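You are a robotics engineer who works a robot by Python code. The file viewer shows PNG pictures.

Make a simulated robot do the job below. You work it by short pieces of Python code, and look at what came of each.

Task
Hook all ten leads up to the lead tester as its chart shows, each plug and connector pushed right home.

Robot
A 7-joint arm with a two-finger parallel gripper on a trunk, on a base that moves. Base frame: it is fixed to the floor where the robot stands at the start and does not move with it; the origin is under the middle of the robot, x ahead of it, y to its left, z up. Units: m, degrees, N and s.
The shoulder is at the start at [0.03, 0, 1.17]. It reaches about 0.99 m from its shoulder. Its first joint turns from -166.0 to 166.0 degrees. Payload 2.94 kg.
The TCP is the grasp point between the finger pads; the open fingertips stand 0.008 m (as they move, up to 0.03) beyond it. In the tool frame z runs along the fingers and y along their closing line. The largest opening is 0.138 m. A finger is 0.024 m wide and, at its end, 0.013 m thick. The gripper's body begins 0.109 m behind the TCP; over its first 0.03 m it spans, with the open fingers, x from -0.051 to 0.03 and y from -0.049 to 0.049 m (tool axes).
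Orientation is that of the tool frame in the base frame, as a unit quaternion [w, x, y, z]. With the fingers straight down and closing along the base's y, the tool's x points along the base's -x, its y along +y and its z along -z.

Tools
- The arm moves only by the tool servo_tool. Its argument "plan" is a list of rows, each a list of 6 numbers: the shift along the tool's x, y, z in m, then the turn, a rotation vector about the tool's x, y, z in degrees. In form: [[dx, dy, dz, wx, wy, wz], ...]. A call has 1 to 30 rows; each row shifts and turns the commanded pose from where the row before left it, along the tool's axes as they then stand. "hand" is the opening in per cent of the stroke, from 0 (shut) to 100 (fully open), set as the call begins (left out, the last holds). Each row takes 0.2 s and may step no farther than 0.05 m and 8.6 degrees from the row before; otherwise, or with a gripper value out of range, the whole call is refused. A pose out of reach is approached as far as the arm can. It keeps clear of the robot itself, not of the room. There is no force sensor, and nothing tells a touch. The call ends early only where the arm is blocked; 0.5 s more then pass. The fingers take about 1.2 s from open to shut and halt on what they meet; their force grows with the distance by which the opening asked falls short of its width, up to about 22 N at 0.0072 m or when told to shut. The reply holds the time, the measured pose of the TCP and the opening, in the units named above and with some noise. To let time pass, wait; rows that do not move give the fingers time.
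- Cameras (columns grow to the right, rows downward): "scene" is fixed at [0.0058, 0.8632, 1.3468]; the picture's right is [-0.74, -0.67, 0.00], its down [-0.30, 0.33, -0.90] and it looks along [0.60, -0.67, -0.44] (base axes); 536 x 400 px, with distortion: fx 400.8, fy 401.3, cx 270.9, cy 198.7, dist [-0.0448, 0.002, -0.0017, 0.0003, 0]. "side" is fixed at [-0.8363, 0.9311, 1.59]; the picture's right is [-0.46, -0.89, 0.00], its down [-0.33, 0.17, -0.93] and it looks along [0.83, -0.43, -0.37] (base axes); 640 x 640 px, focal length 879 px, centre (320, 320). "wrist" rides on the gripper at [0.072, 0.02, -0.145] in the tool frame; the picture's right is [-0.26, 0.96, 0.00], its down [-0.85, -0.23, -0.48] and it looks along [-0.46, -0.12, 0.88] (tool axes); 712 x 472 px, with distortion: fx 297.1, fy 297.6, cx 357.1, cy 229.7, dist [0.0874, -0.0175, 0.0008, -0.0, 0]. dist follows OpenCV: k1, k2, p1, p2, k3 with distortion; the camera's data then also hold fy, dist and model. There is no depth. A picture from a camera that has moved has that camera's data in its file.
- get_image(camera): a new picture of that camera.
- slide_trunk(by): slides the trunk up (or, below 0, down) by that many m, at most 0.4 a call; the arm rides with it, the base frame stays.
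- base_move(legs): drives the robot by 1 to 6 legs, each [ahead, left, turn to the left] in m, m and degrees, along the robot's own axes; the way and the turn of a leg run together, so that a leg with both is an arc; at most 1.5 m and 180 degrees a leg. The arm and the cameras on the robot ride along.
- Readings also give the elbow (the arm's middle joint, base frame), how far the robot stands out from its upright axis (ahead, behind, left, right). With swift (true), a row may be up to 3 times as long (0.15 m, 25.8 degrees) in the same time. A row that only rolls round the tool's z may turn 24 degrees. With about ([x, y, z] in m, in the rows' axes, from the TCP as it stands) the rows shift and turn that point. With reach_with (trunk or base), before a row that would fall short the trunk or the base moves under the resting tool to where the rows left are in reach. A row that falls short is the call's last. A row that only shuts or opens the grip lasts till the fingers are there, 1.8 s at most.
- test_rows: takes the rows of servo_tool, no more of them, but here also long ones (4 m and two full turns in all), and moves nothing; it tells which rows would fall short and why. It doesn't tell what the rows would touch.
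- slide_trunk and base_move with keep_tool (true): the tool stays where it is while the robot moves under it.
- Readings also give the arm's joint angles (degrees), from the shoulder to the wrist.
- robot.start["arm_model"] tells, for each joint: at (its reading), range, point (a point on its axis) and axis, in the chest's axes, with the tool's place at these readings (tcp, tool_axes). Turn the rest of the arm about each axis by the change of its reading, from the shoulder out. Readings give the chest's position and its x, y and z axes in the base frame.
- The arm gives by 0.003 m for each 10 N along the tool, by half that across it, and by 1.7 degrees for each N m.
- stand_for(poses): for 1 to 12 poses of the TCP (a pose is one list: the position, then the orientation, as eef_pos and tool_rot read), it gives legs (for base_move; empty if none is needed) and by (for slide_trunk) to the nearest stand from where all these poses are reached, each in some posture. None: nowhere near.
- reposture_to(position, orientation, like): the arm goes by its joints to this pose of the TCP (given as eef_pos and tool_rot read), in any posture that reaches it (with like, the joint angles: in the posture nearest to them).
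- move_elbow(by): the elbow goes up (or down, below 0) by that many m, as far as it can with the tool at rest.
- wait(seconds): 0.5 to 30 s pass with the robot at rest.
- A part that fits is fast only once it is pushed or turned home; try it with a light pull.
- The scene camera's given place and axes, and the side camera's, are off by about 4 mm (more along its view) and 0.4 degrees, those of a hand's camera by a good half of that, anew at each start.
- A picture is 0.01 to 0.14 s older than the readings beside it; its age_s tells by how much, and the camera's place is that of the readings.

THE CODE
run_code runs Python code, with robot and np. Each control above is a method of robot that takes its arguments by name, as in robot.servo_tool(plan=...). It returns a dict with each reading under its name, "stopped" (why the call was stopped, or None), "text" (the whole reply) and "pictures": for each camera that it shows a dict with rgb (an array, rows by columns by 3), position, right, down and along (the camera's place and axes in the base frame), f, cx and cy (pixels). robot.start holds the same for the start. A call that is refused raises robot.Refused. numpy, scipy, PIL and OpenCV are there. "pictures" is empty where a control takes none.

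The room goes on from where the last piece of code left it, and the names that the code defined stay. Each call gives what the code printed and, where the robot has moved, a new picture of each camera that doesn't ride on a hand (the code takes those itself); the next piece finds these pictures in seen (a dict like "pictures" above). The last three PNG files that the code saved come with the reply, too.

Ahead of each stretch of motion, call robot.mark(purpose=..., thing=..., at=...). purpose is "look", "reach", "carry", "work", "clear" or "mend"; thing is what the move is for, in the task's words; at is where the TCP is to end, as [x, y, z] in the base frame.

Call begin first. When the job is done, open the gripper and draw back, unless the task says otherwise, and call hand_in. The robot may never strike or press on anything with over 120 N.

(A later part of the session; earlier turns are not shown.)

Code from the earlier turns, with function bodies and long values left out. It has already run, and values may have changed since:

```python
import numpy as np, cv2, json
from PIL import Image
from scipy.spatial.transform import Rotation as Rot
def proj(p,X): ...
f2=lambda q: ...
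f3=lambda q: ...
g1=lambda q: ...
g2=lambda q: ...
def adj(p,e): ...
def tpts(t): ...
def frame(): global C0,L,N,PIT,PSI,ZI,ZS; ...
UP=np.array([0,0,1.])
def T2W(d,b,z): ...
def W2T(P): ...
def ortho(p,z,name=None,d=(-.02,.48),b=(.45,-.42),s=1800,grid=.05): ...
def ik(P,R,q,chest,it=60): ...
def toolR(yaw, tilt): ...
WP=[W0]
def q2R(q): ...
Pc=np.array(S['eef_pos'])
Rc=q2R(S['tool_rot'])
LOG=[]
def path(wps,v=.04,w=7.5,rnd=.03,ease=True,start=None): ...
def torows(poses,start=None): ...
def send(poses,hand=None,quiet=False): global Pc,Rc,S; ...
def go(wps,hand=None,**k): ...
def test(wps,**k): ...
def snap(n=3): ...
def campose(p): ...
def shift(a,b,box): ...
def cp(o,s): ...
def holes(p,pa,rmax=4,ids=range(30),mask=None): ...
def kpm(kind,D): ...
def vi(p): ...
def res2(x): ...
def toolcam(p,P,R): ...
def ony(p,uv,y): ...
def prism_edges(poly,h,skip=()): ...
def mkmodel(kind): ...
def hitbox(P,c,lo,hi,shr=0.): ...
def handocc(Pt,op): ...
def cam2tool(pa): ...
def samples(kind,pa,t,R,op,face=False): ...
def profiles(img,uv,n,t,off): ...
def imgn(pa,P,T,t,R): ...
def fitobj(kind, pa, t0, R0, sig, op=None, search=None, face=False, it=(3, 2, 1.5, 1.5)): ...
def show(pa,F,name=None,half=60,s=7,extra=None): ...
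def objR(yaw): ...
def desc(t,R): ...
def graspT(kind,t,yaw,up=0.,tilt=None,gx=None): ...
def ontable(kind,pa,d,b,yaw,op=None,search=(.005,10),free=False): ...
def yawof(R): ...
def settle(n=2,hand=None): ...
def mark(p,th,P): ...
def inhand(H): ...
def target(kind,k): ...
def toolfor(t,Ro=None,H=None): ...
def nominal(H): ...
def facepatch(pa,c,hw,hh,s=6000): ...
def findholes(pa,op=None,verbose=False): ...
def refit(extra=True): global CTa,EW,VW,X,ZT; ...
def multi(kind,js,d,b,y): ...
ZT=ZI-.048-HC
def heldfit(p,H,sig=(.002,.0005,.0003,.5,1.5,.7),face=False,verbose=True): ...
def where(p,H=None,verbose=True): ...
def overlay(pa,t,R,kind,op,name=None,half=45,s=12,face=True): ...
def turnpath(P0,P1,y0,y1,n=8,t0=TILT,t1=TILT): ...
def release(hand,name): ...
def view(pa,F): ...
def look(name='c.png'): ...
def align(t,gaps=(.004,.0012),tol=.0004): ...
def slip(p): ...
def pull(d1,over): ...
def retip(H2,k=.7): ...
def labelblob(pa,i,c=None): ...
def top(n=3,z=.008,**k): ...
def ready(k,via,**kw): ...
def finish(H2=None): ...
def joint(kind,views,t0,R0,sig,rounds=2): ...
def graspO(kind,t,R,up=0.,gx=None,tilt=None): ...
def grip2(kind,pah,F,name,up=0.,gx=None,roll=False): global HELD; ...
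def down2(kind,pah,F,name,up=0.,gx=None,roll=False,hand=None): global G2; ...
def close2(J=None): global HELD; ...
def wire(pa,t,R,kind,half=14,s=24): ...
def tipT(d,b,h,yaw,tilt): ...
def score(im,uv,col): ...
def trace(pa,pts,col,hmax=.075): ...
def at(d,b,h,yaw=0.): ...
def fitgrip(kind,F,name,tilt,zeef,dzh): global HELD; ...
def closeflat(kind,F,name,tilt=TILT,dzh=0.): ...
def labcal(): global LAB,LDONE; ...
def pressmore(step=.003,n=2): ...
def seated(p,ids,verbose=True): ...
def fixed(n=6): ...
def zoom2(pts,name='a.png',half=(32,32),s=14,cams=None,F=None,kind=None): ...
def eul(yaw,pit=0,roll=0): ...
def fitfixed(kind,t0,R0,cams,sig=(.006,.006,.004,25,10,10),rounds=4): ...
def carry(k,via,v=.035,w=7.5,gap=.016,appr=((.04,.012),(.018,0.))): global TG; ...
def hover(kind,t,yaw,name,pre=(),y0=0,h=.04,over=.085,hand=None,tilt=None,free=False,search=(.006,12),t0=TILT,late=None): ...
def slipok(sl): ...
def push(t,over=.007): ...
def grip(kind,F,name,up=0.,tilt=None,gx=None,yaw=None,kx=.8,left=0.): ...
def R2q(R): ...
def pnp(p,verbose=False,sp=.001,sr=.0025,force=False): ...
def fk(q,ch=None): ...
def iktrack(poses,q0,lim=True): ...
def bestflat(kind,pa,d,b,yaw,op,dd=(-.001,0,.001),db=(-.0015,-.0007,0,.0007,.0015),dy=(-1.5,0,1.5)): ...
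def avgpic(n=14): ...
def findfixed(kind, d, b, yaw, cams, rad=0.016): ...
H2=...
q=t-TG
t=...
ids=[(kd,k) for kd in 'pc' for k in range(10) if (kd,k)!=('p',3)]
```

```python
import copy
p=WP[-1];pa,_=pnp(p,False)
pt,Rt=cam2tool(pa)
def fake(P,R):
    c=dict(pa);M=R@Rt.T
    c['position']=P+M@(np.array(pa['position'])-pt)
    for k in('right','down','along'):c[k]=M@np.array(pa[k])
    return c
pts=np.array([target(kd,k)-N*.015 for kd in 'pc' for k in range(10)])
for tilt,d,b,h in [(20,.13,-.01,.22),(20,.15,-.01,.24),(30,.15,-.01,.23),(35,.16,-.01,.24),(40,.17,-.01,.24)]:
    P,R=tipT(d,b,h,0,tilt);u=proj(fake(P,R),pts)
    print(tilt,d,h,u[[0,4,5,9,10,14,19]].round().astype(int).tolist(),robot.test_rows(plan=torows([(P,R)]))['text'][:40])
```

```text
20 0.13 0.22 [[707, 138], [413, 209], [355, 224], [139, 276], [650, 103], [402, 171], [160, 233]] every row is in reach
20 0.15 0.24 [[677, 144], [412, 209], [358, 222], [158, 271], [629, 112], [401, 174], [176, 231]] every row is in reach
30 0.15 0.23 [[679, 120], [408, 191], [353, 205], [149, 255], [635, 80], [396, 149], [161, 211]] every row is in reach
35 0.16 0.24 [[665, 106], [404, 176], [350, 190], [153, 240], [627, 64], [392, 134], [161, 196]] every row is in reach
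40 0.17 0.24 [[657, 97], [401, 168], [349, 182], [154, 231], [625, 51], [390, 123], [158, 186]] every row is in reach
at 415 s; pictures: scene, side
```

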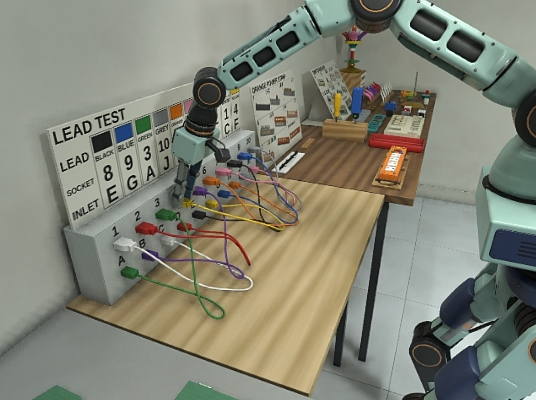

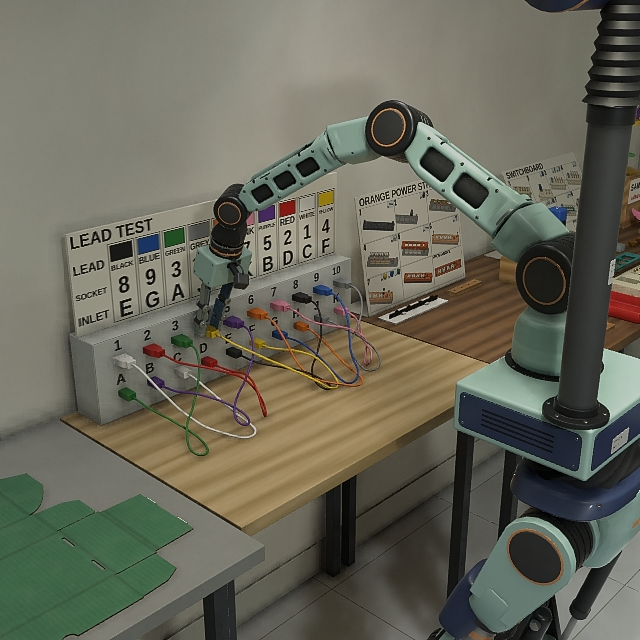

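```python
P,R=tipT(.17,0.,.255,0,35)
mark('clear','yellow plug',P)
send([(Pc,Rc)],hand=26,quiet=True)
go([(Pc-N*.008+UP*.025,Rc),(Pc-N*.035+UP*.07,Rc),(P,R)],hand=38);settle(1)
w=snap(4)
Image.fromarray(cv2.resize(np.ascontiguousarray(WP[-1]['rgb'][::-1,::-1]).astype(np.uint8),None,fx=2.5,fy=2.5,interpolation=cv2.INTER_CUBIC)).save('a.png')
pa,out=seated(WP[-1],[(kd,k) for kd in 'pc' for k in range(10)])
```

```text
t 418.0 at dbz [ 186.5    0.  1058.8] err dbz [4.3 1.6 1.6] rot [0.08 0.31 0.19] open 0.0528 q [20.1, 15.2, 23.3, 121.9, -34.1, 10.9, 32.0] 
p 0 d 0.1 b 306.0 h 124.3 yaw -0.0 pitch(down) -0.1 roll 0.1 0.14 72
p 1 d 0.1 b 238.1 h 124.3 yaw -0.0 pitch(down) -0.1 roll -0.2 0.18 76
p 2 d 1.1 b 170.3 h 124.4 yaw -0.2 pitch(down) -0.3 roll -0.1 0.2 75
p 3 d 0.2 b 102.1 h 124.3 yaw -0.0 pitch(down) -0.2 roll -0.0 0.11 76
p 4 d 0.1 b 33.7 h 124.3 yaw 0.2 pitch(down) -0.2 roll 0.0 0.25 56
p 5 d 0.4 b -34.0 h 124.2 yaw -0.1 pitch(down) -0.1 roll -0.0 0.14 75
p 6 d 0.6 b -101.9 h 124.2 yaw -0.0 pitch(down) -0.0 roll -0.0 0.13 48
p 7 d 0.3 b -169.9 h 124.1 yaw -0.1 pitch(down) -0.1 roll 0.1 0.12 75
p 8 d -0.1 b -238.0 h 124.3 yaw 0.0 pitch(down) -0.1 roll -0.0 0.09 75
p 9 d 0.7 b -306.0 h 124.2 yaw -0.0 pitch(down) -0.0 roll -0.1 0.17 66
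c 0 d 0.2 b 305.8 h 54.0 yaw 0.2 pitch(down) -0.5 roll -0.0 0.22 114
c 1 d 0.0 b 238.2 h 54.3 yaw -0.1 pitch(down) -0.1 roll -0.2 0.26 119
c 2 d 0.4 b 170.2 h 54.3 yaw 0.0 pitch(down) -0.1 roll 0.0 0.17 114
c 3 d 0.3 b 102.0 h 54.2 yaw -0.0 pitch(down) -0.1 roll 0.0 0.26 99
c 4 d 1.0 b 33.9 h 54.2 yaw 0.3 pitch(down) -0.2 roll -0.0 0.21 121
c 5 d 0.7 b -34.1 h 54.2 yaw 0.1 pitch(down) -0.1 roll -0.0 0.4 119
c 6 d 0.4 b -101.8 h 54.1 yaw -0.1 pitch(down) -0.2 roll -0.1 0.22 104
c 7 d 0.3 b -169.8 h 54.1 yaw -0.2 pitch(down) -0.3 roll -0.1 0.31 117
c 8 d 0.0 b -237.9 h 54.1 yaw -0.1 pitch(down) -0.3 roll -0.1 0.19 114
c 9 d 0.5 b -306.0 h 54.2 yaw -0.0 pitch(down) -0.0 roll -0.0 0.26 117
at 418 s; pictures: scene, side, a.png
```

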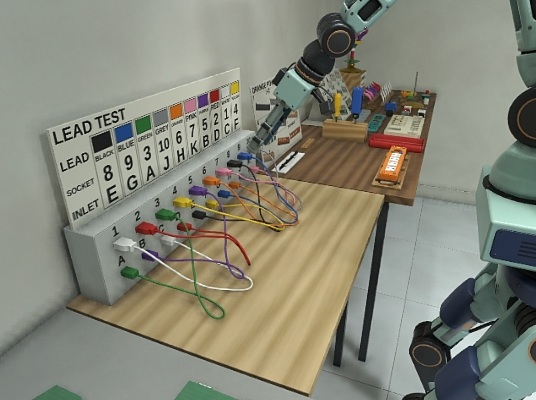

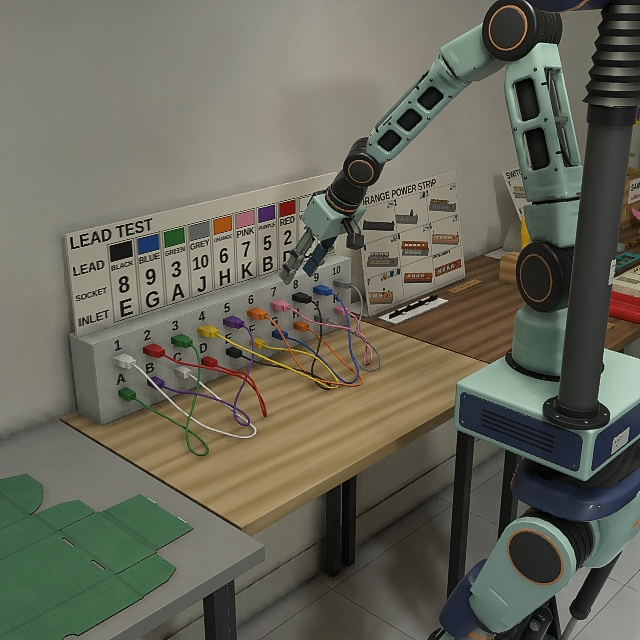

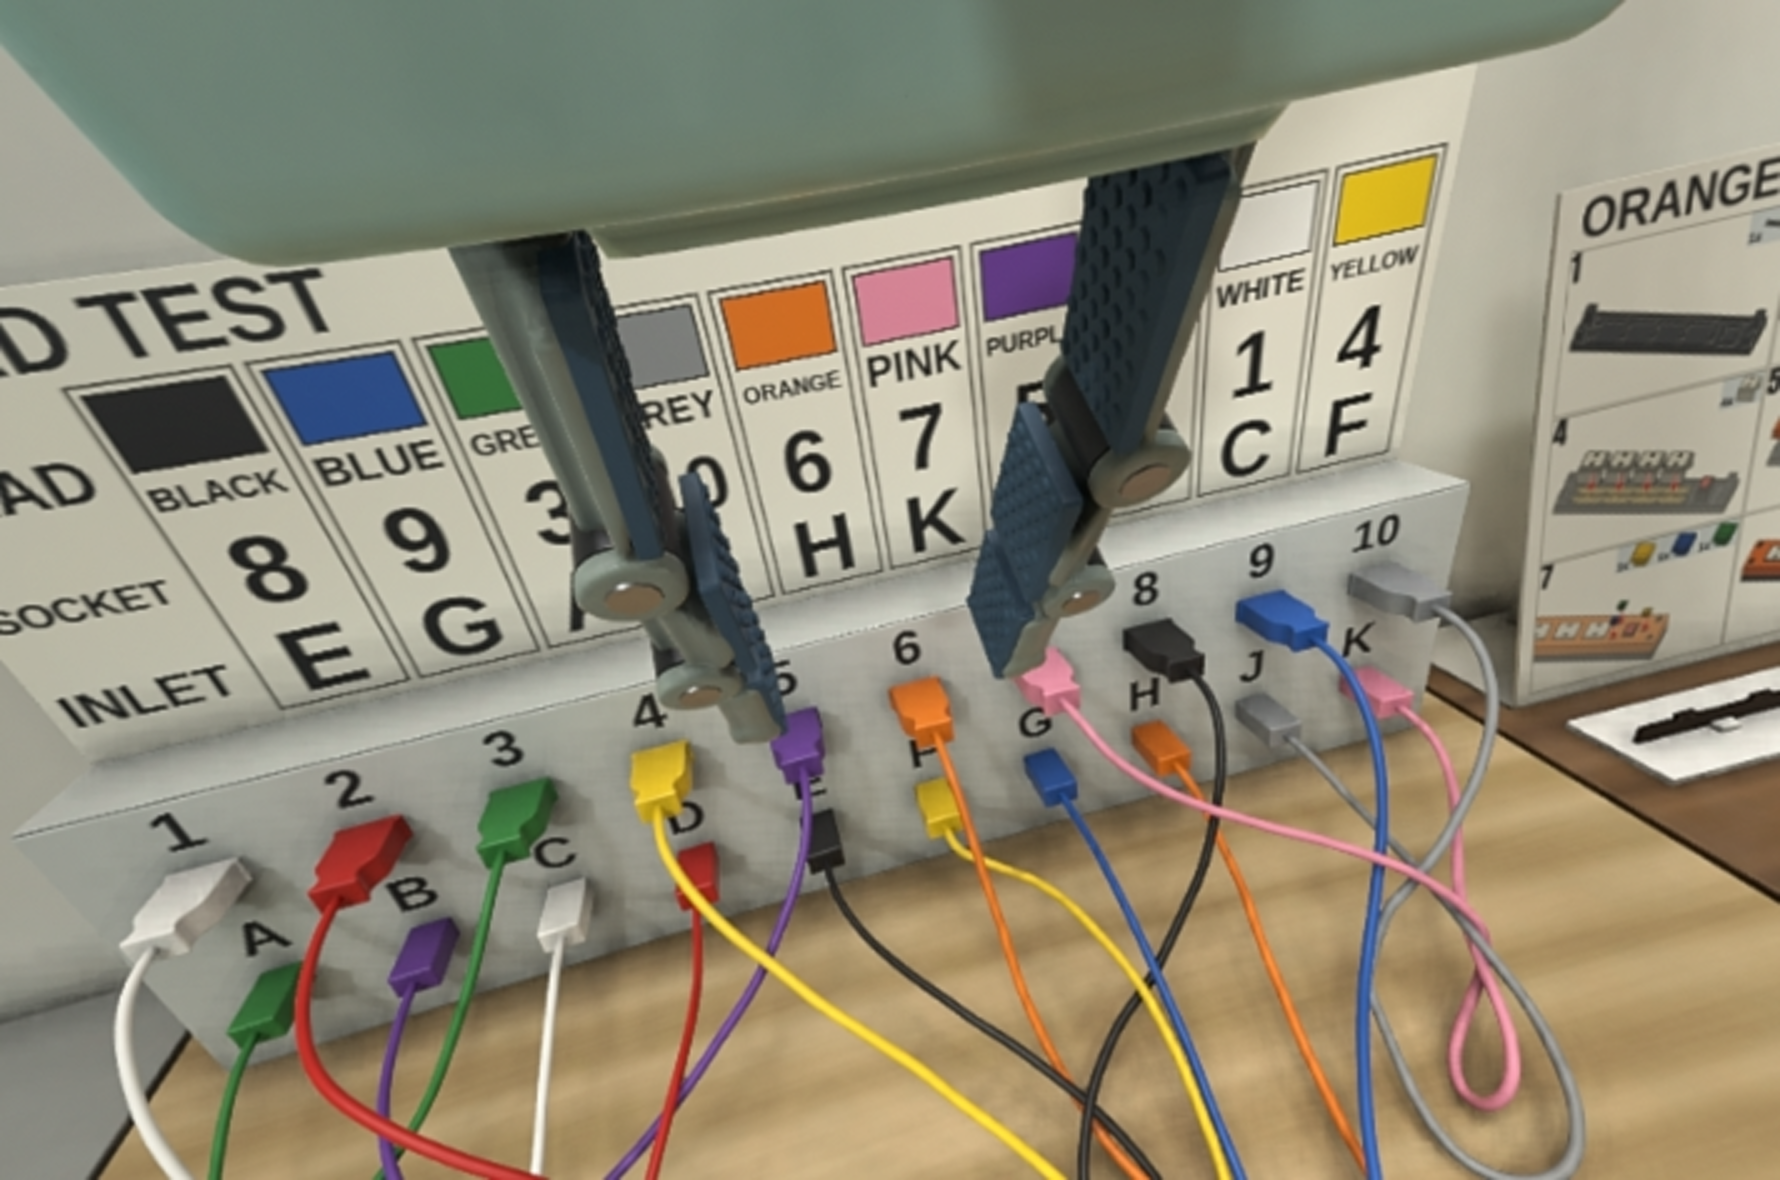

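```python
print(len(WP))
res={}
for i in range(max(0,len(WP)-75),len(WP)):
    p=WP[i]
    q=W2T(p['Pc'])
    if q[0]>.1 and i<len(WP)-1: continue
    try:
        pa,o=seated(p,[('p',2),('p',1),('p',4),('p',5),('p',6),('c',4),('c',5),('c',2)],verbose=False)
    except Exception as e: continue
    s=' '.join(f"{k[0]}{k[1]}:{W2T(f['t'])[0]*1000:5.1f}({f['n']})" for k,f in o.items())
    print(i,(q*1000).round(0),s)
```

```text
196
121 [ 19. 305. 865.] p2: -0.1(6) p1: -0.0(0) c2:  1.8(20)
122 [ 28. 305. 865.] p2: -1.0(8) p1: -0.0(0) c2:  1.8(19)
125 [ 54. 306. 933.] p2:  0.2(3) p1: -0.0(0) p4:  4.6(7) c4:  0.4(117) c2:  1.4(43)
126 [ 44. 307. 935.] p2: -0.3(4) p1: -0.0(0) c4:  0.4(118) c2:  1.4(42)
127 [ 43. 306. 934.] p2:  0.1(6) p1: -0.0(0) c4:  0.4(119) c2:  1.5(40)
128 [ 35. 306. 934.] p2: -0.2(4) p1: -0.0(0) c4:  0.4(119) c2:  1.3(32)
129 [ 14. 306. 934.] p2:  0.2(19) p1: -0.0(2) c4:  0.4(115) c2:  0.2(39)
130 [ 23. 306. 934.] p2:  1.3(19) p1: -0.0(1) c4:  0.4(118) c2:  0.9(37)
133 [ 51. 170. 861.] p2: -0.0(0) p1: -0.0(0) p4: -0.0(0) p5:  0.5(21) c4:  0.4(108) c5:  0.1(112) c2: -2.3(19)
134 [ 41. 171. 863.] p2:  1.5(2) p1:  1.3(3) p4:  1.4(3) c4:  0.4(109) c5:  0.1(112) c2:  2.3(35)
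135 [ 38. 171. 863.] p2:  1.1(4) p1:  0.6(3) p4:  0.8(3) c4:  0.4(110) c5:  0.3(109) c2:  1.4(43)
136 [ 32. 171. 862.] p2: -0.1(3) p1: -0.6(3) p4: -0.4(4) c4:  0.4(109) c5:  0.2(110) c2:  2.5(40)
137 [ 17. 171. 862.] p2:  1.4(5) p1: -1.3(1) p4: -1.0(5) c4:  0.4(109) c5:  0.1(112) c2: -2.1(43)
138 [ 26. 171. 862.] p2: -1.8(4) p1: -0.8(1) p4:  0.4(6) c4:  0.4(109) c5:  0.1(112) c2: -1.4(48)
139 [ 70. 363. 844.] p2: -0.0(0) p1: -0.0(0) p4: -0.0(0) p5:  0.0(0) p6:  0.0(0) c4:  0.4(114) c5: -0.2(115) c2: -0.4(20)
140 [ 47. 361. 812.] p2: -0.0(0) p1: -0.0(0) p4: -0.0(0) p5:  0.0(0) p6:  0.0(0) c4:  0.5(117) c5: -0.9(85) c2: -0.0(5)
141 [ 47. 361. 812.] p2: -0.0(0) p1: -0.0(0) p4: -0.0(0) p5:  0.0(0) p6:  0.0(0) c4:  0.5(117) c5: -0.8(85) c2: -1.9(15)
142 [ 57. 363. 813.] p2: -0.0(0) p1: -0.0(0) p4: -0.0(0) p5:  0.0(0) p6:  0.0(0) c4:  0.4(114) c5: -0.4(90) c2: -1.0(4)
143 [ 57. 363. 813.] p2: -0.0(0) p1: -0.0(0) p4: -0.0(0) p5:  0.0(0) p6:  0.0(0) c4:  0.4(114) c5: -0.4(90) c2: -0.9(5)
144 [ 52. 360. 813.] p2: -0.0(0) p1: -0.0(0) p4: -0.0(0) p5:  0.0(0) p6:  0.0(0) c4:  0.3(116) c5: -0.9(79) c2: -1.1(10)
145 [ 62. 170. 929.] p2: -2.3(12) p1: -0.0(7) p4: -0.0(0) p5: -0.1(76) p6: -0.0(53) c4:  0.5(112) c5: -0.1(120) c2: -0.3(113)
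146 [ 53. 173. 932.] p2: -1.5(16) p1:  2.3(15) p4: -0.0(0) p5: -0.1(76) c4:  0.4(111) c5: -0.2(120) c2: -0.1(113)
147 [ 51. 172. 931.] p2:  0.6(29) p1:  2.7(15) p4: -0.0(0) p5: -0.1(76) c4:  0.4(111) c5: -0.0(116) c2: -0.1(111)
148 [ 45. 171. 932.] p2:  1.1(28) p1:  1.2(15) p4: -0.0(0) p5: -0.1(76) c4:  0.4(112) c5: -0.1(118) c2:  0.0(113)
149 [ 24. 171. 932.] p2:  0.4(62) p1: -2.3(14) p4: -0.0(0) p5: -0.0(76) c4:  0.4(111) c5:  0.0(112) c2:  0.0(110)
150 [ 33. 171. 932.] p2:  0.0(53) p1: -1.4(14) p4: -0.0(0) p5: -0.0(75) c4:  0.4(111) c5:  0.0(111) c2: -0.1(111)
156 [ 53.  33. 931.] p2:  0.9(73) p4: -1.4(14) p5:  0.1(20) p6:  0.3(75) c4:  0.7(85) c5:  0.4(118) c2:  0.2(107)
157 [ 45.  34. 934.] p2:  0.9(73) p4:  1.3(19) p5: -0.0(29) p6:  0.4(74) c4:  0.6(91) c5:  0.4(117) c2:  0.2(108)
158 [ 43.  33. 933.] p2:  0.9(73) p4:  1.3(17) p5:  0.1(29) p6:  0.4(74) c4:  0.6(88) c5:  0.4(117) c2:  0.2(105)
159 [ 36.  33. 934.] p2:  0.9(73) p4:  2.1(24) p5: -0.1(33) p6:  0.4(75) c4:  0.4(103) c5:  0.3(115) c2:  0.2(105)
160 [ 15.  33. 934.] p2:  0.9(72) p4: -1.0(33) p5: -0.1(57) p6:  0.4(74) c4:  0.5(105) c5:  0.3(119) c2:  0.3(103)
161 [ 24.  33. 934.] p2:  0.9(73) p4: -0.1(49) p5: -0.1(57) p6:  0.4(75) c4:  0.4(106) c5:  0.2(119) c2:  0.2(104)
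164 [ 50. 238. 861.] p2: -0.0(0) p1: -0.0(0) p4:  0.4(19) c4:  0.4(111) c2:  0.1(39)
165 [ 39. 238. 865.] p2:  1.1(3) p1:  1.5(2) c4:  0.4(109) c2:  0.2(64)
166 [ 37. 237. 866.] p2:  1.2(3) p1:  0.9(2) c4:  0.4(110) c2:  0.3(61)
167 [ 31. 238. 864.] p2:  1.0(16) p1: -0.5(3) c4:  0.4(112) c2:  0.2(74)
168 [ 16. 238. 864.] p2:  0.7(22) p1: -1.0(3) c4:  0.3(116) c2: -0.2(93)
169 [ 24. 238. 864.] p2:  0.7(21) p1:  0.2(5) c4:  0.4(115) c2: -0.1(97)
172 [ 55. 237. 931.] p2:  0.9(22) p1:  1.3(21) p4:  0.0(76) c4:  0.4(115) c5:  0.1(118) c2:  0.1(100)
173 [ 45. 236. 934.] p2:  0.6(25) p1:  0.1(8) p4: -0.0(76) c4:  0.4(116) c5:  0.1(116) c2:  0.1(107)
174 [ 42. 238. 934.] p2:  0.5(29) p1:  0.7(14) p4: -0.0(76) c4:  0.4(116) c5:  0.2(114) c2:  0.1(107)
175 [ 36. 238. 934.] p2:  0.5(32) p1:  1.5(24) p4:  0.1(76) c4:  0.4(118) c5:  0.3(115) c2:  0.1(105)
176 [ 16. 238. 934.] p2:  0.4(57) p1: -1.2(33) p4:  0.0(76) c4:  0.4(116) c5:  0.2(112) c2:  0.1(107)
177 [ 25. 238. 934.] p2:  0.5(55) p1: -0.4(49) p4:  0.0(76) c4:  0.4(116) c5:  0.2(109) c2:  0.2(110)
180 [ 49. 101. 859.] p2:  1.3(20) p4: -0.0(0) p5:  0.0(35) p6: -0.2(19) c4:  0.6(47) c5:  0.1(111) c2:  0.2(111)
181 [ 41. 103. 861.] p2:  2.0(25) p4:  0.3(2) p5:  0.8(43) c4:  0.7(64) c5:  0.4(108) c2:  0.1(109)
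182 [ 38. 103. 861.] p2:  2.0(28) p4:  0.3(4) p5:  1.1(51) c4:  0.8(73) c5:  0.8(96) c2:  0.2(107)
183 [ 31. 103. 861.] p2:  2.1(31) p4:  0.3(10) p5:  1.4(57) c4:  1.0(83) c5:  1.0(102) c2:  0.3(105)
184 [ 16. 103. 861.] p2:  0.8(48) p4: -0.0(23) p5: -0.5(76) c4:  0.2(110) c5: -0.1(105) c2:  0.1(103)
185 [ 25. 103. 861.] p2:  1.0(45) p4: -0.0(22) p5: -0.1(75) c4:  0.3(110) c5:  0.2(99) c2:  0.1(103)
188 [ 54. 101. 931.] p2:  0.8(59) p1: -0.3(73) p4: -0.2(16) p5: -0.2(73) p6:  0.4(76) c4:  0.4(110) c5:  0.2(116) c2:  0.1(112)
189 [ 45. 105. 935.] p2:  0.8(65) p1: -0.1(73) p4:  0.1(28) p5: -0.1(75) p6:  0.4(75) c4:  0.4(119) c5:  0.3(117) c2:  0.3(113)
190 [ 42. 104. 933.] p2:  0.9(63) p1: -0.2(73) p4:  0.0(27) p5: -0.1(74) p6:  0.4(76) c4:  0.4(119) c5:  0.3(118) c2:  0.3(114)
191 [ 41. 103. 933.] p2:  0.9(65) p1: -0.1(73) p4:  0.1(29) p5: -0.1(75) p6:  0.4(76) c4:  0.5(117) c5:  0.2(117) c2:  0.3(113)
192 [ 35. 103. 932.] p2:  0.8(69) p1: -0.2(72) p4:  0.0(32) p5: -0.1(75) p6:  0.4(76) c4:  0.4(118) c5:  0.3(117) c2:  0.3(111)
193 [ 15. 103. 932.] p2:  0.8(72) p1: -0.2(73) p4: -0.0(58) p5: -0.1(74) p6:  0.5(76) c4:  0.4(117) c5:  0.3(113) c2:  0.3(112)
194 [ 23. 103. 932.] p2:  0.8(71) p1: -0.2(73) p4: -0.1(58) p5: -0.0(75) p6:  0.5(76) c4:  0.4(117) c5:  0.3(115) c2:  0.2(107)
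195 [ 186.    0. 1059.] p2:  1.1(75) p1:  0.1(76) p4:  0.1(56) p5:  0.4(75) p6:  0.6(48) c4:  1.0(121) c5:  0.7(119) c2:  0.4(114)
at 418 s; pictures: none, as the robot has not moved
```

```python
def crop(i,kind,k,half=42,s=7):
    p=WP[i];pa,n=pnp(p,False);T0=target(kind,k);R0=objR(0)
    u=proj(pa,(T0-N*.018)[None])[0].round().astype(int)
    x0,y0=max(u[0]-half,0),max(u[1]-half,0)
    im=np.zeros((2*half,2*half,3),np.uint8);c=p['rgb'][y0:y0+2*half,x0:x0+2*half].astype(np.uint8);im[:c.shape[0],:c.shape[1]]=c
    im=cv2.resize(im,None,fx=s,fy=s,interpolation=cv2.INTER_CUBIC)
    P_,T_,W_=samples(kind,pa,T0,R0,None,False)
    for q in proj(pa,P_@R0.T+T0): cv2.circle(im,(int((q[0]-x0+.5)*s),int((q[1]-y0+.5)*s)),1,(255,0,255),-1)
    return im
Image.fromarray(np.vstack([np.hstack([crop(194,'p',2),crop(194,'p',4),crop(194,'p',5)]),np.hstack([crop(161,'p',2),crop(177,'p',2),crop(185,'p',2,half=60,s=5)[:588,:588]])])).save('a.png')
for i in (145,146,147,148,149,150,172,173,174,175,176,177):
    p=WP[i];pa,n=pnp(p,False);pt,Rt=cam2tool(pa);print(i,(W2T(p['Pc'])*1000).round(1),(W2T(pt)*1000).round(1),p['open'])
```

```text
145 [ 61.8 170.  928.9] [ 63.5 167.6 925.7] 0.0282
146 [ 53.1 172.6 932.3] [ 54.9 170.6 930.4] 0.0282
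147 [ 51.1 172.2 930.9] [ 53.1 171.5 928.1] 0.0282
148 [ 44.8 170.9 931.9] [ 47.3 170.6 929.2] 0.0282
149 [ 23.8 170.9 931.9] [ 32.6 170.4 929.3] 0.0276
150 [ 33.2 170.9 931.9] [ 32.9 170.2 928.7] 0.0276
172 [ 54.8 237.4 931.2] [ 57.  238.3 928.8] 0.0279
173 [ 44.6 236.3 933.5] [ 47.6 235.7 930.5] 0.0279
174 [ 42.  237.7 934.2] [ 43.9 237.4 931.5] 0.0279
175 [ 36.1 237.6 933.9] [ 38.6 237.4 931. ] 0.0279
176 [ 16.  237.6 933.9] [ 23.8 237.6 931.1] 0.0275
177 [ 24.6 237.6 933.9] [ 24.3 237.5 930.5] 0.0275
at 418 s; pictures: a.png
```

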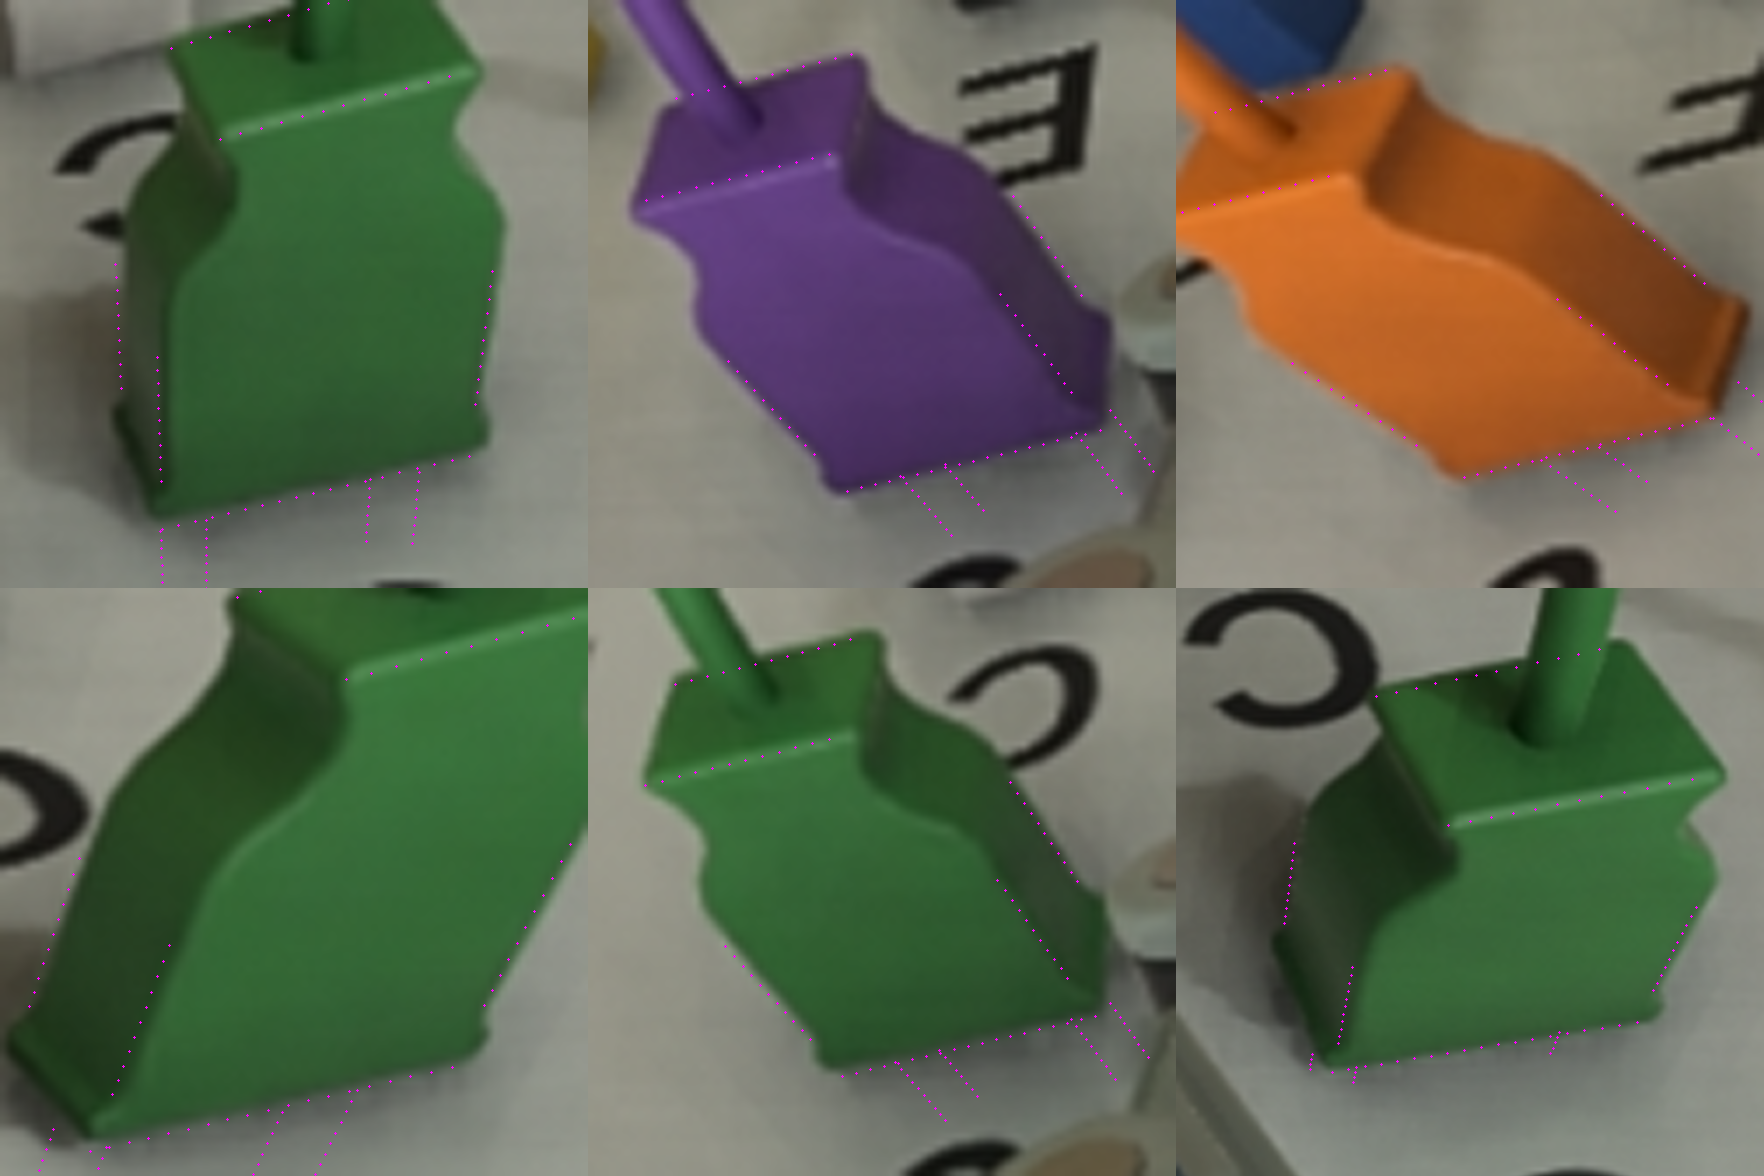

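```python
prev=None
for i,(P,R,s) in enumerate(LOG):
    q=W2T(P)*1000;e=(W2T(np.array(s['eef_pos']))-W2T(P))*1000
    h=q[2]-ZT*1000
    col=(306-q[1])/68
    if q[0]<52 and abs(col-round(col))<.06 and s['opening']<.0295 and h>60:
        er=np.degrees(Rot.from_matrix(q2R(s['tool_rot'])@R.T).as_rotvec())
        key=(round(col),h>110)
        if key!=prev: print('\n',('c','p')[int(key[1])],key[0],end=': ')
        prev=key
        print(f"[{q[0]:.1f}>{q[0]+e[0]:.1f} {e[0]:+.1f} r{er@L:+.2f}]",end=' ')
```

```text
c 8: [44.2>44.7 +0.5 r+0.13] [44.2>44.9 +0.7 r+0.15] [41.6>42.2 +0.6 r+0.02] [41.6>42.3 +0.8 r+0.02] [34.6>37.3 +2.7 r+0.29] [34.6>37.3 +2.7 r+0.16] [24.1>28.9 +4.9 r+0.48] [24.1>28.8 +4.8 r+0.38] [22.6>27.8 +5.3 r+0.38] [22.6>27.7 +5.2 r+0.38] [21.1>27.6 +6.5 r+0.71] [21.1>27.6 +6.5 r+0.71] [28.8>27.8 -1.0 r+0.07] [28.8>27.9 -0.9 r-0.06] [28.8>29.2 +0.4 r-0.06] 
 c 9: [43.8>47.0 +3.2 r-0.08] [43.8>47.0 +3.2 r-0.06] [39.9>43.3 +3.5 r-0.08] [39.9>43.3 +3.4 r-0.08] [33.6>35.8 +2.2 r+0.16] [19.4>26.3 +6.9 r+0.59] [19.4>26.3 +6.9 r+0.59] [26.4>26.6 +0.2 r+0.02] 
 p 9: [46.4>48.2 +1.8 r+0.02] [46.4>47.8 +1.4 r+0.02] [44.7>45.4 +0.6 r+0.00] [44.7>45.4 +0.7 r+0.03] [38.7>37.9 -0.9 r-0.20] [18.7>25.3 +6.6 r+0.94] [18.7>25.0 +6.3 r+0.82] [26.1>25.3 -0.8 r+0.03] 
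 c 7: [50.5>49.4 -1.1 r+0.15] [50.5>49.6 -0.9 r+0.15] [43.6>44.3 +0.7 r+0.15] [43.6>44.1 +0.5 r+0.15] [41.6>41.9 +0.3 r+0.15] [41.6>41.9 +0.3 r+0.15] [35.6>37.7 +2.1 r+0.27] [21.4>27.4 +6.0 r+0.88] [21.4>27.4 +6.0 r+0.73] [28.8>27.9 -1.0 r-0.18] 
 p 7: [48.6>49.1 +0.5 r-0.04] [48.6>49.2 +0.6 r-0.06] [46.3>46.6 +0.3 r+0.19] [46.3>48.1 +1.8 r-0.04] [39.8>41.3 +1.5 r-0.02] [19.8>25.8 +6.0 r+0.66] [19.8>25.5 +5.8 r+0.53] [27.7>25.8 -1.9 r+0.09] 
 c 4: [50.2>50.3 +0.1 r-0.05] [50.2>50.4 +0.2 r-0.05] [44.0>43.4 -0.6 r+0.21] [44.0>43.9 -0.1 r+0.19] [35.6>36.2 +0.6 r+0.33] [21.4>27.3 +5.9 r+0.69] [21.4>27.0 +5.6 r+0.69] [29.4>27.3 -2.1 r-0.15] 
 c 5: [49.0>47.9 -1.1 r+0.08] [49.0>47.8 -1.2 r+0.08] [43.1>42.9 -0.2 r+0.08] [43.1>42.8 -0.3 r+0.08] [34.6>36.3 +1.7 r+0.50] [20.4>26.5 +6.1 r+0.96] [20.4>26.4 +6.0 r+0.96] [28.6>26.8 -1.8 r+0.03] [28.6>28.6 -0.1 r+0.03] 
 p 5: [51.2>53.0 +1.8 r+0.03] [51.2>53.0 +1.8 r+0.03] [44.6>45.6 +1.0 r+0.04] [24.6>31.7 +7.1 r+0.80] [24.6>31.0 +6.4 r+0.79] [33.0>31.3 -1.7 r+0.04] 
 p 8: [46.9>48.9 +2.0 r+0.24] [46.9>48.8 +1.9 r+0.15] [44.1>46.5 +2.4 r+0.15] [44.1>46.6 +2.4 r+0.15] [38.2>39.5 +1.3 r+0.15] [18.5>29.0 +10.5 r+1.09] [18.5>28.9 +10.3 r+1.09] [15.5>25.6 +10.0 r+1.06] [15.5>25.6 +10.0 r+1.06] [14.0>25.3 +11.3 r+1.28] [14.0>25.3 +11.3 r+1.28] [26.5>24.8 -1.7 r-0.21] 
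 c 6: [46.7>49.0 +2.3 r+0.07] [46.7>48.9 +2.2 r+0.07] [38.5>39.5 +1.0 r+0.08] [38.5>40.3 +1.8 r-0.02] [36.7>36.2 -0.5 r+0.09] [36.7>36.5 -0.2 r-0.03] [30.8>34.6 +3.8 r+0.45] [16.1>24.3 +8.1 r+0.98] [16.1>23.9 +7.7 r+0.96] [14.5>24.2 +9.7 r+1.10] [14.5>24.2 +9.7 r+1.08] [24.5>24.2 -0.2 r-0.09] [25.7>24.3 -1.3 r-0.30] [25.7>26.8 +1.2 r+0.09] 
 p 6: [45.8>47.5 +1.6 r+0.00] [45.8>47.6 +1.8 r+0.00] [44.0>45.1 +1.1 r+0.00] [44.0>45.2 +1.2 r+0.00] [37.9>42.1 +4.2 r+0.48] [16.9>25.4 +8.5 r+0.91] [16.9>25.3 +8.4 r+0.76] [25.6>24.9 -0.7 r-0.30] 
 c 0: [50.7>55.0 +4.2 r+0.03] [50.7>54.8 +4.1 r-0.07] [40.9>43.2 +2.3 r+0.03] [40.9>45.2 +4.3 r+0.06] [39.4>42.0 +2.6 r+0.04] [39.4>42.2 +2.7 r+0.06] [33.5>36.8 +3.3 r+0.36] [19.1>27.1 +8.1 r+0.84] [19.1>27.1 +8.1 r+0.84] [27.5>27.4 -0.1 r-0.24] [27.5>30.2 +2.7 r+0.38] 
 p 0: [43.9>46.8 +2.9 r+0.18] [43.9>46.8 +2.9 r+0.07] [42.5>45.2 +2.7 r+0.18] [42.5>45.4 +2.9 r+0.20] [35.5>38.8 +3.3 r+0.32] [14.5>23.8 +9.4 r+1.08] [14.5>23.8 +9.4 r+1.06] [23.0>26.0 +3.0 r-0.02] 
 c 2: [51.2>54.0 +2.7 r+0.28] [51.2>54.2 +3.0 r+0.16] [40.8>46.0 +5.2 r+0.41] [40.8>46.0 +5.2 r+0.26] [37.6>41.5 +3.8 r+0.39] [37.6>41.5 +3.8 r+0.15] [31.7>36.3 +4.6 r+0.43] [16.9>26.9 +10.0 r+1.13] [16.9>26.8 +9.9 r+1.13] [25.9>27.3 +1.4 r+0.17] [25.9>26.9 +1.0 r+0.17] 
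 p 2: [51.1>53.3 +2.3 r+0.24] [51.1>53.5 +2.4 r+0.24] [44.8>46.5 +1.7 r+0.34] [23.8>33.7 +9.9 r+0.99] [23.8>33.5 +9.7 r+1.07] [33.2>33.2 +0.0 r+0.21] 
 p 4: [44.7>46.5 +1.8 r+0.17] [44.7>46.5 +1.8 r+0.17] [42.8>45.4 +2.6 r+0.17] [42.8>45.5 +2.7 r+0.17] [36.0>38.7 +2.7 r+0.07] [15.0>23.3 +8.3 r+0.99] [15.0>23.2 +8.2 r+0.99] [24.3>24.3 +0.1 r-0.09] 
 c 1: [50.0>54.4 +4.4 r+0.04] [50.0>54.4 +4.4 r+0.04] [39.4>42.9 +3.5 r+0.15] [39.4>42.9 +3.5 r-0.07] [37.4>41.5 +4.1 r+0.04] [37.4>41.5 +4.1 r+0.03] [31.2>35.6 +4.4 r+0.41] [16.0>24.8 +8.8 r+1.02] [16.0>24.8 +8.8 r+1.02] [23.6>25.1 +1.4 r+0.31] [23.6>26.2 +2.5 r+0.31] 
 p 1: [44.6>48.4 +3.7 r+0.17] [44.6>48.7 +4.0 r+0.06] [42.0>42.9 +1.0 r+0.06] [42.0>43.1 +1.2 r-0.06] [36.1>38.8 +2.8 r-0.06] [16.0>26.6 +10.6 r+0.88] [16.0>25.1 +9.1 r+0.77] [24.6>25.4 +0.9 r-0.18] 
 c 3: [48.8>50.2 +1.4 r-0.08] [48.8>50.2 +1.5 r+0.03] [40.7>42.5 +1.7 r+0.03] [40.7>42.9 +2.1 r+0.03] [37.8>39.9 +2.1 r+0.03] [37.8>39.8 +2.0 r+0.03] [31.1>35.9 +4.8 r+0.18] [15.9>25.3 +9.4 r+0.80] [15.9>25.3 +9.4 r+0.67] [25.0>25.7 +0.6 r-0.19] [25.0>26.3 +1.3 r+0.11] 
 p 3: [44.6>46.2 +1.6 r+0.09] [44.6>46.2 +1.6 r+0.09] [42.2>46.0 +3.8 r+0.09] [42.2>46.2 +4.0 r+0.09] [40.9>43.2 +2.3 r+0.09] [40.9>42.8 +1.8 r+0.09] [35.0>37.9 +2.9 r+0.09] [15.1>23.7 +8.6 r+0.81] [15.1>23.5 +8.4 r+0.70] [23.4>24.7 +1.4 r-0.38]
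at 418 s; pictures: none, as the robot has not moved
```

```python
from collections import defaultdict
D=defaultdict(list)
allids=[(kd,k) for kd in 'pc' for k in range(10)]
import time;t0=time.time()
for i in range(40,len(WP)):
    p=WP[i];q=W2T(p['Pc'])
    if (q[0]>.07 and i<len(WP)-1): continue
    if i%2 and i<len(WP)-1: continue
    try: pa,o=seated(p,allids,verbose=False)
    except Exception as e: continue
    for k,f in o.items():
        if f['n']>=(68 if k[0]=='p' else 104) and f['rms']<.4: D[k].append((i,round(W2T(f['t'])[0]*1000,1)))
print(time.time()-t0)
for k in allids: print(k,np.median([x[1] for x in D[k]]) if D[k] else None,D[k][-14:])
```

```text
84.58225870132446
('p', 0) -0.2 [(146, np.float64(-0.3)), (148, np.float64(-0.2)), (150, np.float64(-0.2)), (176, np.float64(-0.2)), (195, np.float64(0.1))]
('p', 1) -0.2 [(188, np.float64(-0.3)), (190, np.float64(-0.2)), (192, np.float64(-0.2)), (194, np.float64(-0.2)), (195, np.float64(0.1))]
('p', 2) 0.9 [(156, np.float64(0.9)), (158, np.float64(0.9)), (160, np.float64(0.9)), (192, np.float64(0.8)), (194, np.float64(0.8)), (195, np.float64(1.1))]
('p', 3) 0.2 [(195, np.float64(0.2))]
('p', 4) 0.0 [(172, np.float64(0.0)), (174, np.float64(-0.0)), (176, np.float64(0.0))]
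('p', 5) -0.1 [(112, np.float64(-0.1)), (146, np.float64(-0.1)), (148, np.float64(-0.1)), (150, np.float64(-0.0)), (184, np.float64(-0.5)), (188, np.float64(-0.2)), (190, np.float64(-0.1)), (192, np.float64(-0.1)), (194, np.float64(-0.0)), (195, np.float64(0.4))]
('p', 6) 0.4 [(156, np.float64(0.3)), (158, np.float64(0.4)), (160, np.float64(0.4)), (188, np.float64(0.4)), (190, np.float64(0.4)), (192, np.float64(0.4)), (194, np.float64(0.5))]
('p', 7) 0.1 [(68, np.float64(0.0)), (74, np.float64(-0.0)), (76, np.float64(0.0)), (78, np.float64(-0.0)), (86, np.float64(0.2)), (88, np.float64(0.2)), (90, np.float64(0.2)), (156, np.float64(0.1)), (158, np.float64(0.1)), (160, np.float64(0.1)), (195, np.float64(0.3))]
('p', 8) -0.1 [(102, np.float64(0.4)), (104, np.float64(0.2)), (108, np.float64(-0.2)), (110, np.float64(-0.1)), (112, np.float64(-0.1)), (195, np.float64(-0.1))]
('p', 9) 0.2 [(42, np.float64(0.4)), (48, np.float64(0.2)), (50, np.float64(0.2)), (52, np.float64(0.2)), (108, np.float64(0.2)), (110, np.float64(0.4)), (112, np.float64(0.2))]
('c', 0) 0.3 [(136, np.float64(0.1)), (138, np.float64(0.2)), (146, np.float64(0.3)), (148, np.float64(0.3)), (150, np.float64(0.3)), (164, np.float64(0.5)), (166, np.float64(0.9)), (168, np.float64(0.1)), (172, np.float64(0.6)), (174, np.float64(0.4)), (176, np.float64(0.3)), (188, np.float64(-0.0)), (192, np.float64(0.2)), (195, np.float64(0.2))]
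('c', 1) 0.0 [(174, np.float64(0.0)), (176, np.float64(-0.3)), (180, np.float64(-0.0)), (182, np.float64(-0.0)), (184, np.float64(-0.1)), (188, np.float64(-0.2)), (190, np.float64(-0.0)), (192, np.float64(-0.0)), (194, np.float64(-0.1)), (195, np.float64(0.0))]
('c', 2) 0.2 [(146, np.float64(-0.1)), (148, np.float64(0.0)), (150, np.float64(-0.1)), (156, np.float64(0.2)), (158, np.float64(0.2)), (174, np.float64(0.1)), (176, np.float64(0.1)), (180, np.float64(0.2)), (182, np.float64(0.2)), (188, np.float64(0.1)), (190, np.float64(0.3)), (192, np.float64(0.3)), (194, np.float64(0.2)), (195, np.float64(0.4))]
('c', 3) -0.05 [(192, np.float64(0.0)), (194, np.float64(-0.1))]
('c', 4) 0.4 [(150, np.float64(0.4)), (160, np.float64(0.5)), (164, np.float64(0.4)), (166, np.float64(0.4)), (168, np.float64(0.3)), (172, np.float64(0.4)), (174, np.float64(0.4)), (176, np.float64(0.4)), (184, np.float64(0.2)), (188, np.float64(0.4)), (190, np.float64(0.4)), (192, np.float64(0.4)), (194, np.float64(0.4)), (195, np.float64(1.0))]
('c', 5) 0.3 [(148, np.float64(-0.1)), (150, np.float64(0.0)), (156, np.float64(0.4)), (158, np.float64(0.4)), (160, np.float64(0.3)), (172, np.float64(0.1)), (174, np.float64(0.2)), (176, np.float64(0.2)), (180, np.float64(0.1)), (184, np.float64(-0.1)), (188, np.float64(0.2)), (190, np.float64(0.3)), (192, np.float64(0.3)), (194, np.float64(0.3))]
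('c', 6) 0.2 [(146, np.float64(-0.0)), (156, np.float64(0.2)), (158, np.float64(0.2)), (160, np.float64(0.2)), (180, np.float64(0.4)), (182, np.float64(0.9)), (184, np.float64(-0.2)), (188, np.float64(0.3)), (190, np.float64(0.2)), (192, np.float64(0.2)), (194, np.float64(0.2)), (195, np.float64(0.4))]
('c', 7) 0.3 [(76, np.float64(0.3)), (78, np.float64(0.3)), (82, np.float64(0.2)), (102, np.float64(0.7)), (104, np.float64(0.4)), (108, np.float64(0.4)), (110, np.float64(0.3)), (112, np.float64(0.2)), (156, np.float64(0.5)), (188, np.float64(0.0)), (190, np.float64(0.0)), (192, np.float64(0.0)), (194, np.float64(0.1)), (195, np.float64(0.3))]
('c', 8) 0.1 [(48, np.float64(0.3)), (50, np.float64(0.2)), (52, np.float64(0.1)), (66, np.float64(0.1)), (74, np.float64(0.1)), (78, np.float64(-0.4)), (90, np.float64(0.3)), (98, np.float64(0.1)), (108, np.float64(0.1)), (112, np.float64(0.0)), (156, np.float64(0.0)), (158, np.float64(-0.0)), (160, np.float64(0.2)), (195, np.float64(0.0))]
('c', 9) 0.2 [(74, np.float64(0.2)), (82, np.float64(-0.2)), (84, np.float64(0.2)), (86, np.float64(-0.1)), (88, np.float64(-0.1)), (90, np.float64(-0.1)), (98, np.float64(0.1)), (100, np.float64(0.2)), (102, np.float64(0.9)), (104, np.float64(0.6)), (108, np.float64(0.2)), (110, np.float64(0.3)), (112, np.float64(0.2)), (195, np.float64(0.5))]
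at 418 s; pictures: none, as the robot has not moved
```

```python
TG=target('p',2)
Hy=dict(HELD);Hn=nominal(Hy) if False else Hy
G,RG=toolfor(TG-N*.0009)
print((W2T(G)*1000).round(1),eul(RG) if False else '')
wps=[(G-N*.04+UP*.075,RG),(G-N*.008+UP*.026,RG)]
tr=robot.test_rows(plan=torows(wps+[(G,RG)]))['text'];print(tr[:60])
assert 'every row' in tr
mark('reach','green plug',G)
go(wps,hand=27);settle(1)
w=snap(2);pa,n=pnp(WP[-1],True);pt,Rt=cam2tool(pa);e=pt-Pc
print('tool-cmd',((W2T(pt)-W2T(Pc))*1000).round(1))
Image.fromarray(cv2.resize(np.ascontiguousarray(WP[-1]['rgb'][60:330,200:520]).astype(np.uint8),None,fx=4,fy=4,interpolation=cv2.INTER_CUBIC)).save('a.png')
pa,o=seated(WP[-1],[('p',1),('p',2),('p',3)])
```

```text
[ 25.4 169.2 930.5] 
every row is in reach
t 420.8 at dbz [ 33.4 169.2 956.5] err dbz [ 0.7  0.2 -0.6] rot [-0.38 -0.15 -0.05] open 0.0375 q [-4.4, 55.7, 22.4, 66.0, -34.3, 45.1, 35.5] 
pnp L4 L10 L12 L14 L15 | dropped ['L11'] [ 0.1 -0.1 -0.4 -0.6 -1.3 -0.1] res/sig 0.19
tool-cmd [-0.1 -0.2 -1.4]
p 1 d -0.3 b 237.9 h 124.2 yaw 0.1 pitch(down) 0.0 roll 0.1 0.07 74
p 2 d 0.7 b 170.3 h 124.2 yaw -0.3 pitch(down) -0.2 roll -0.0 0.16 74
p 3 d -0.3 b 102.1 h 124.1 yaw -0.0 pitch(down) -0.1 roll 0.2 0.2 53
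at 422 s; pictures: scene, side, a.png
```

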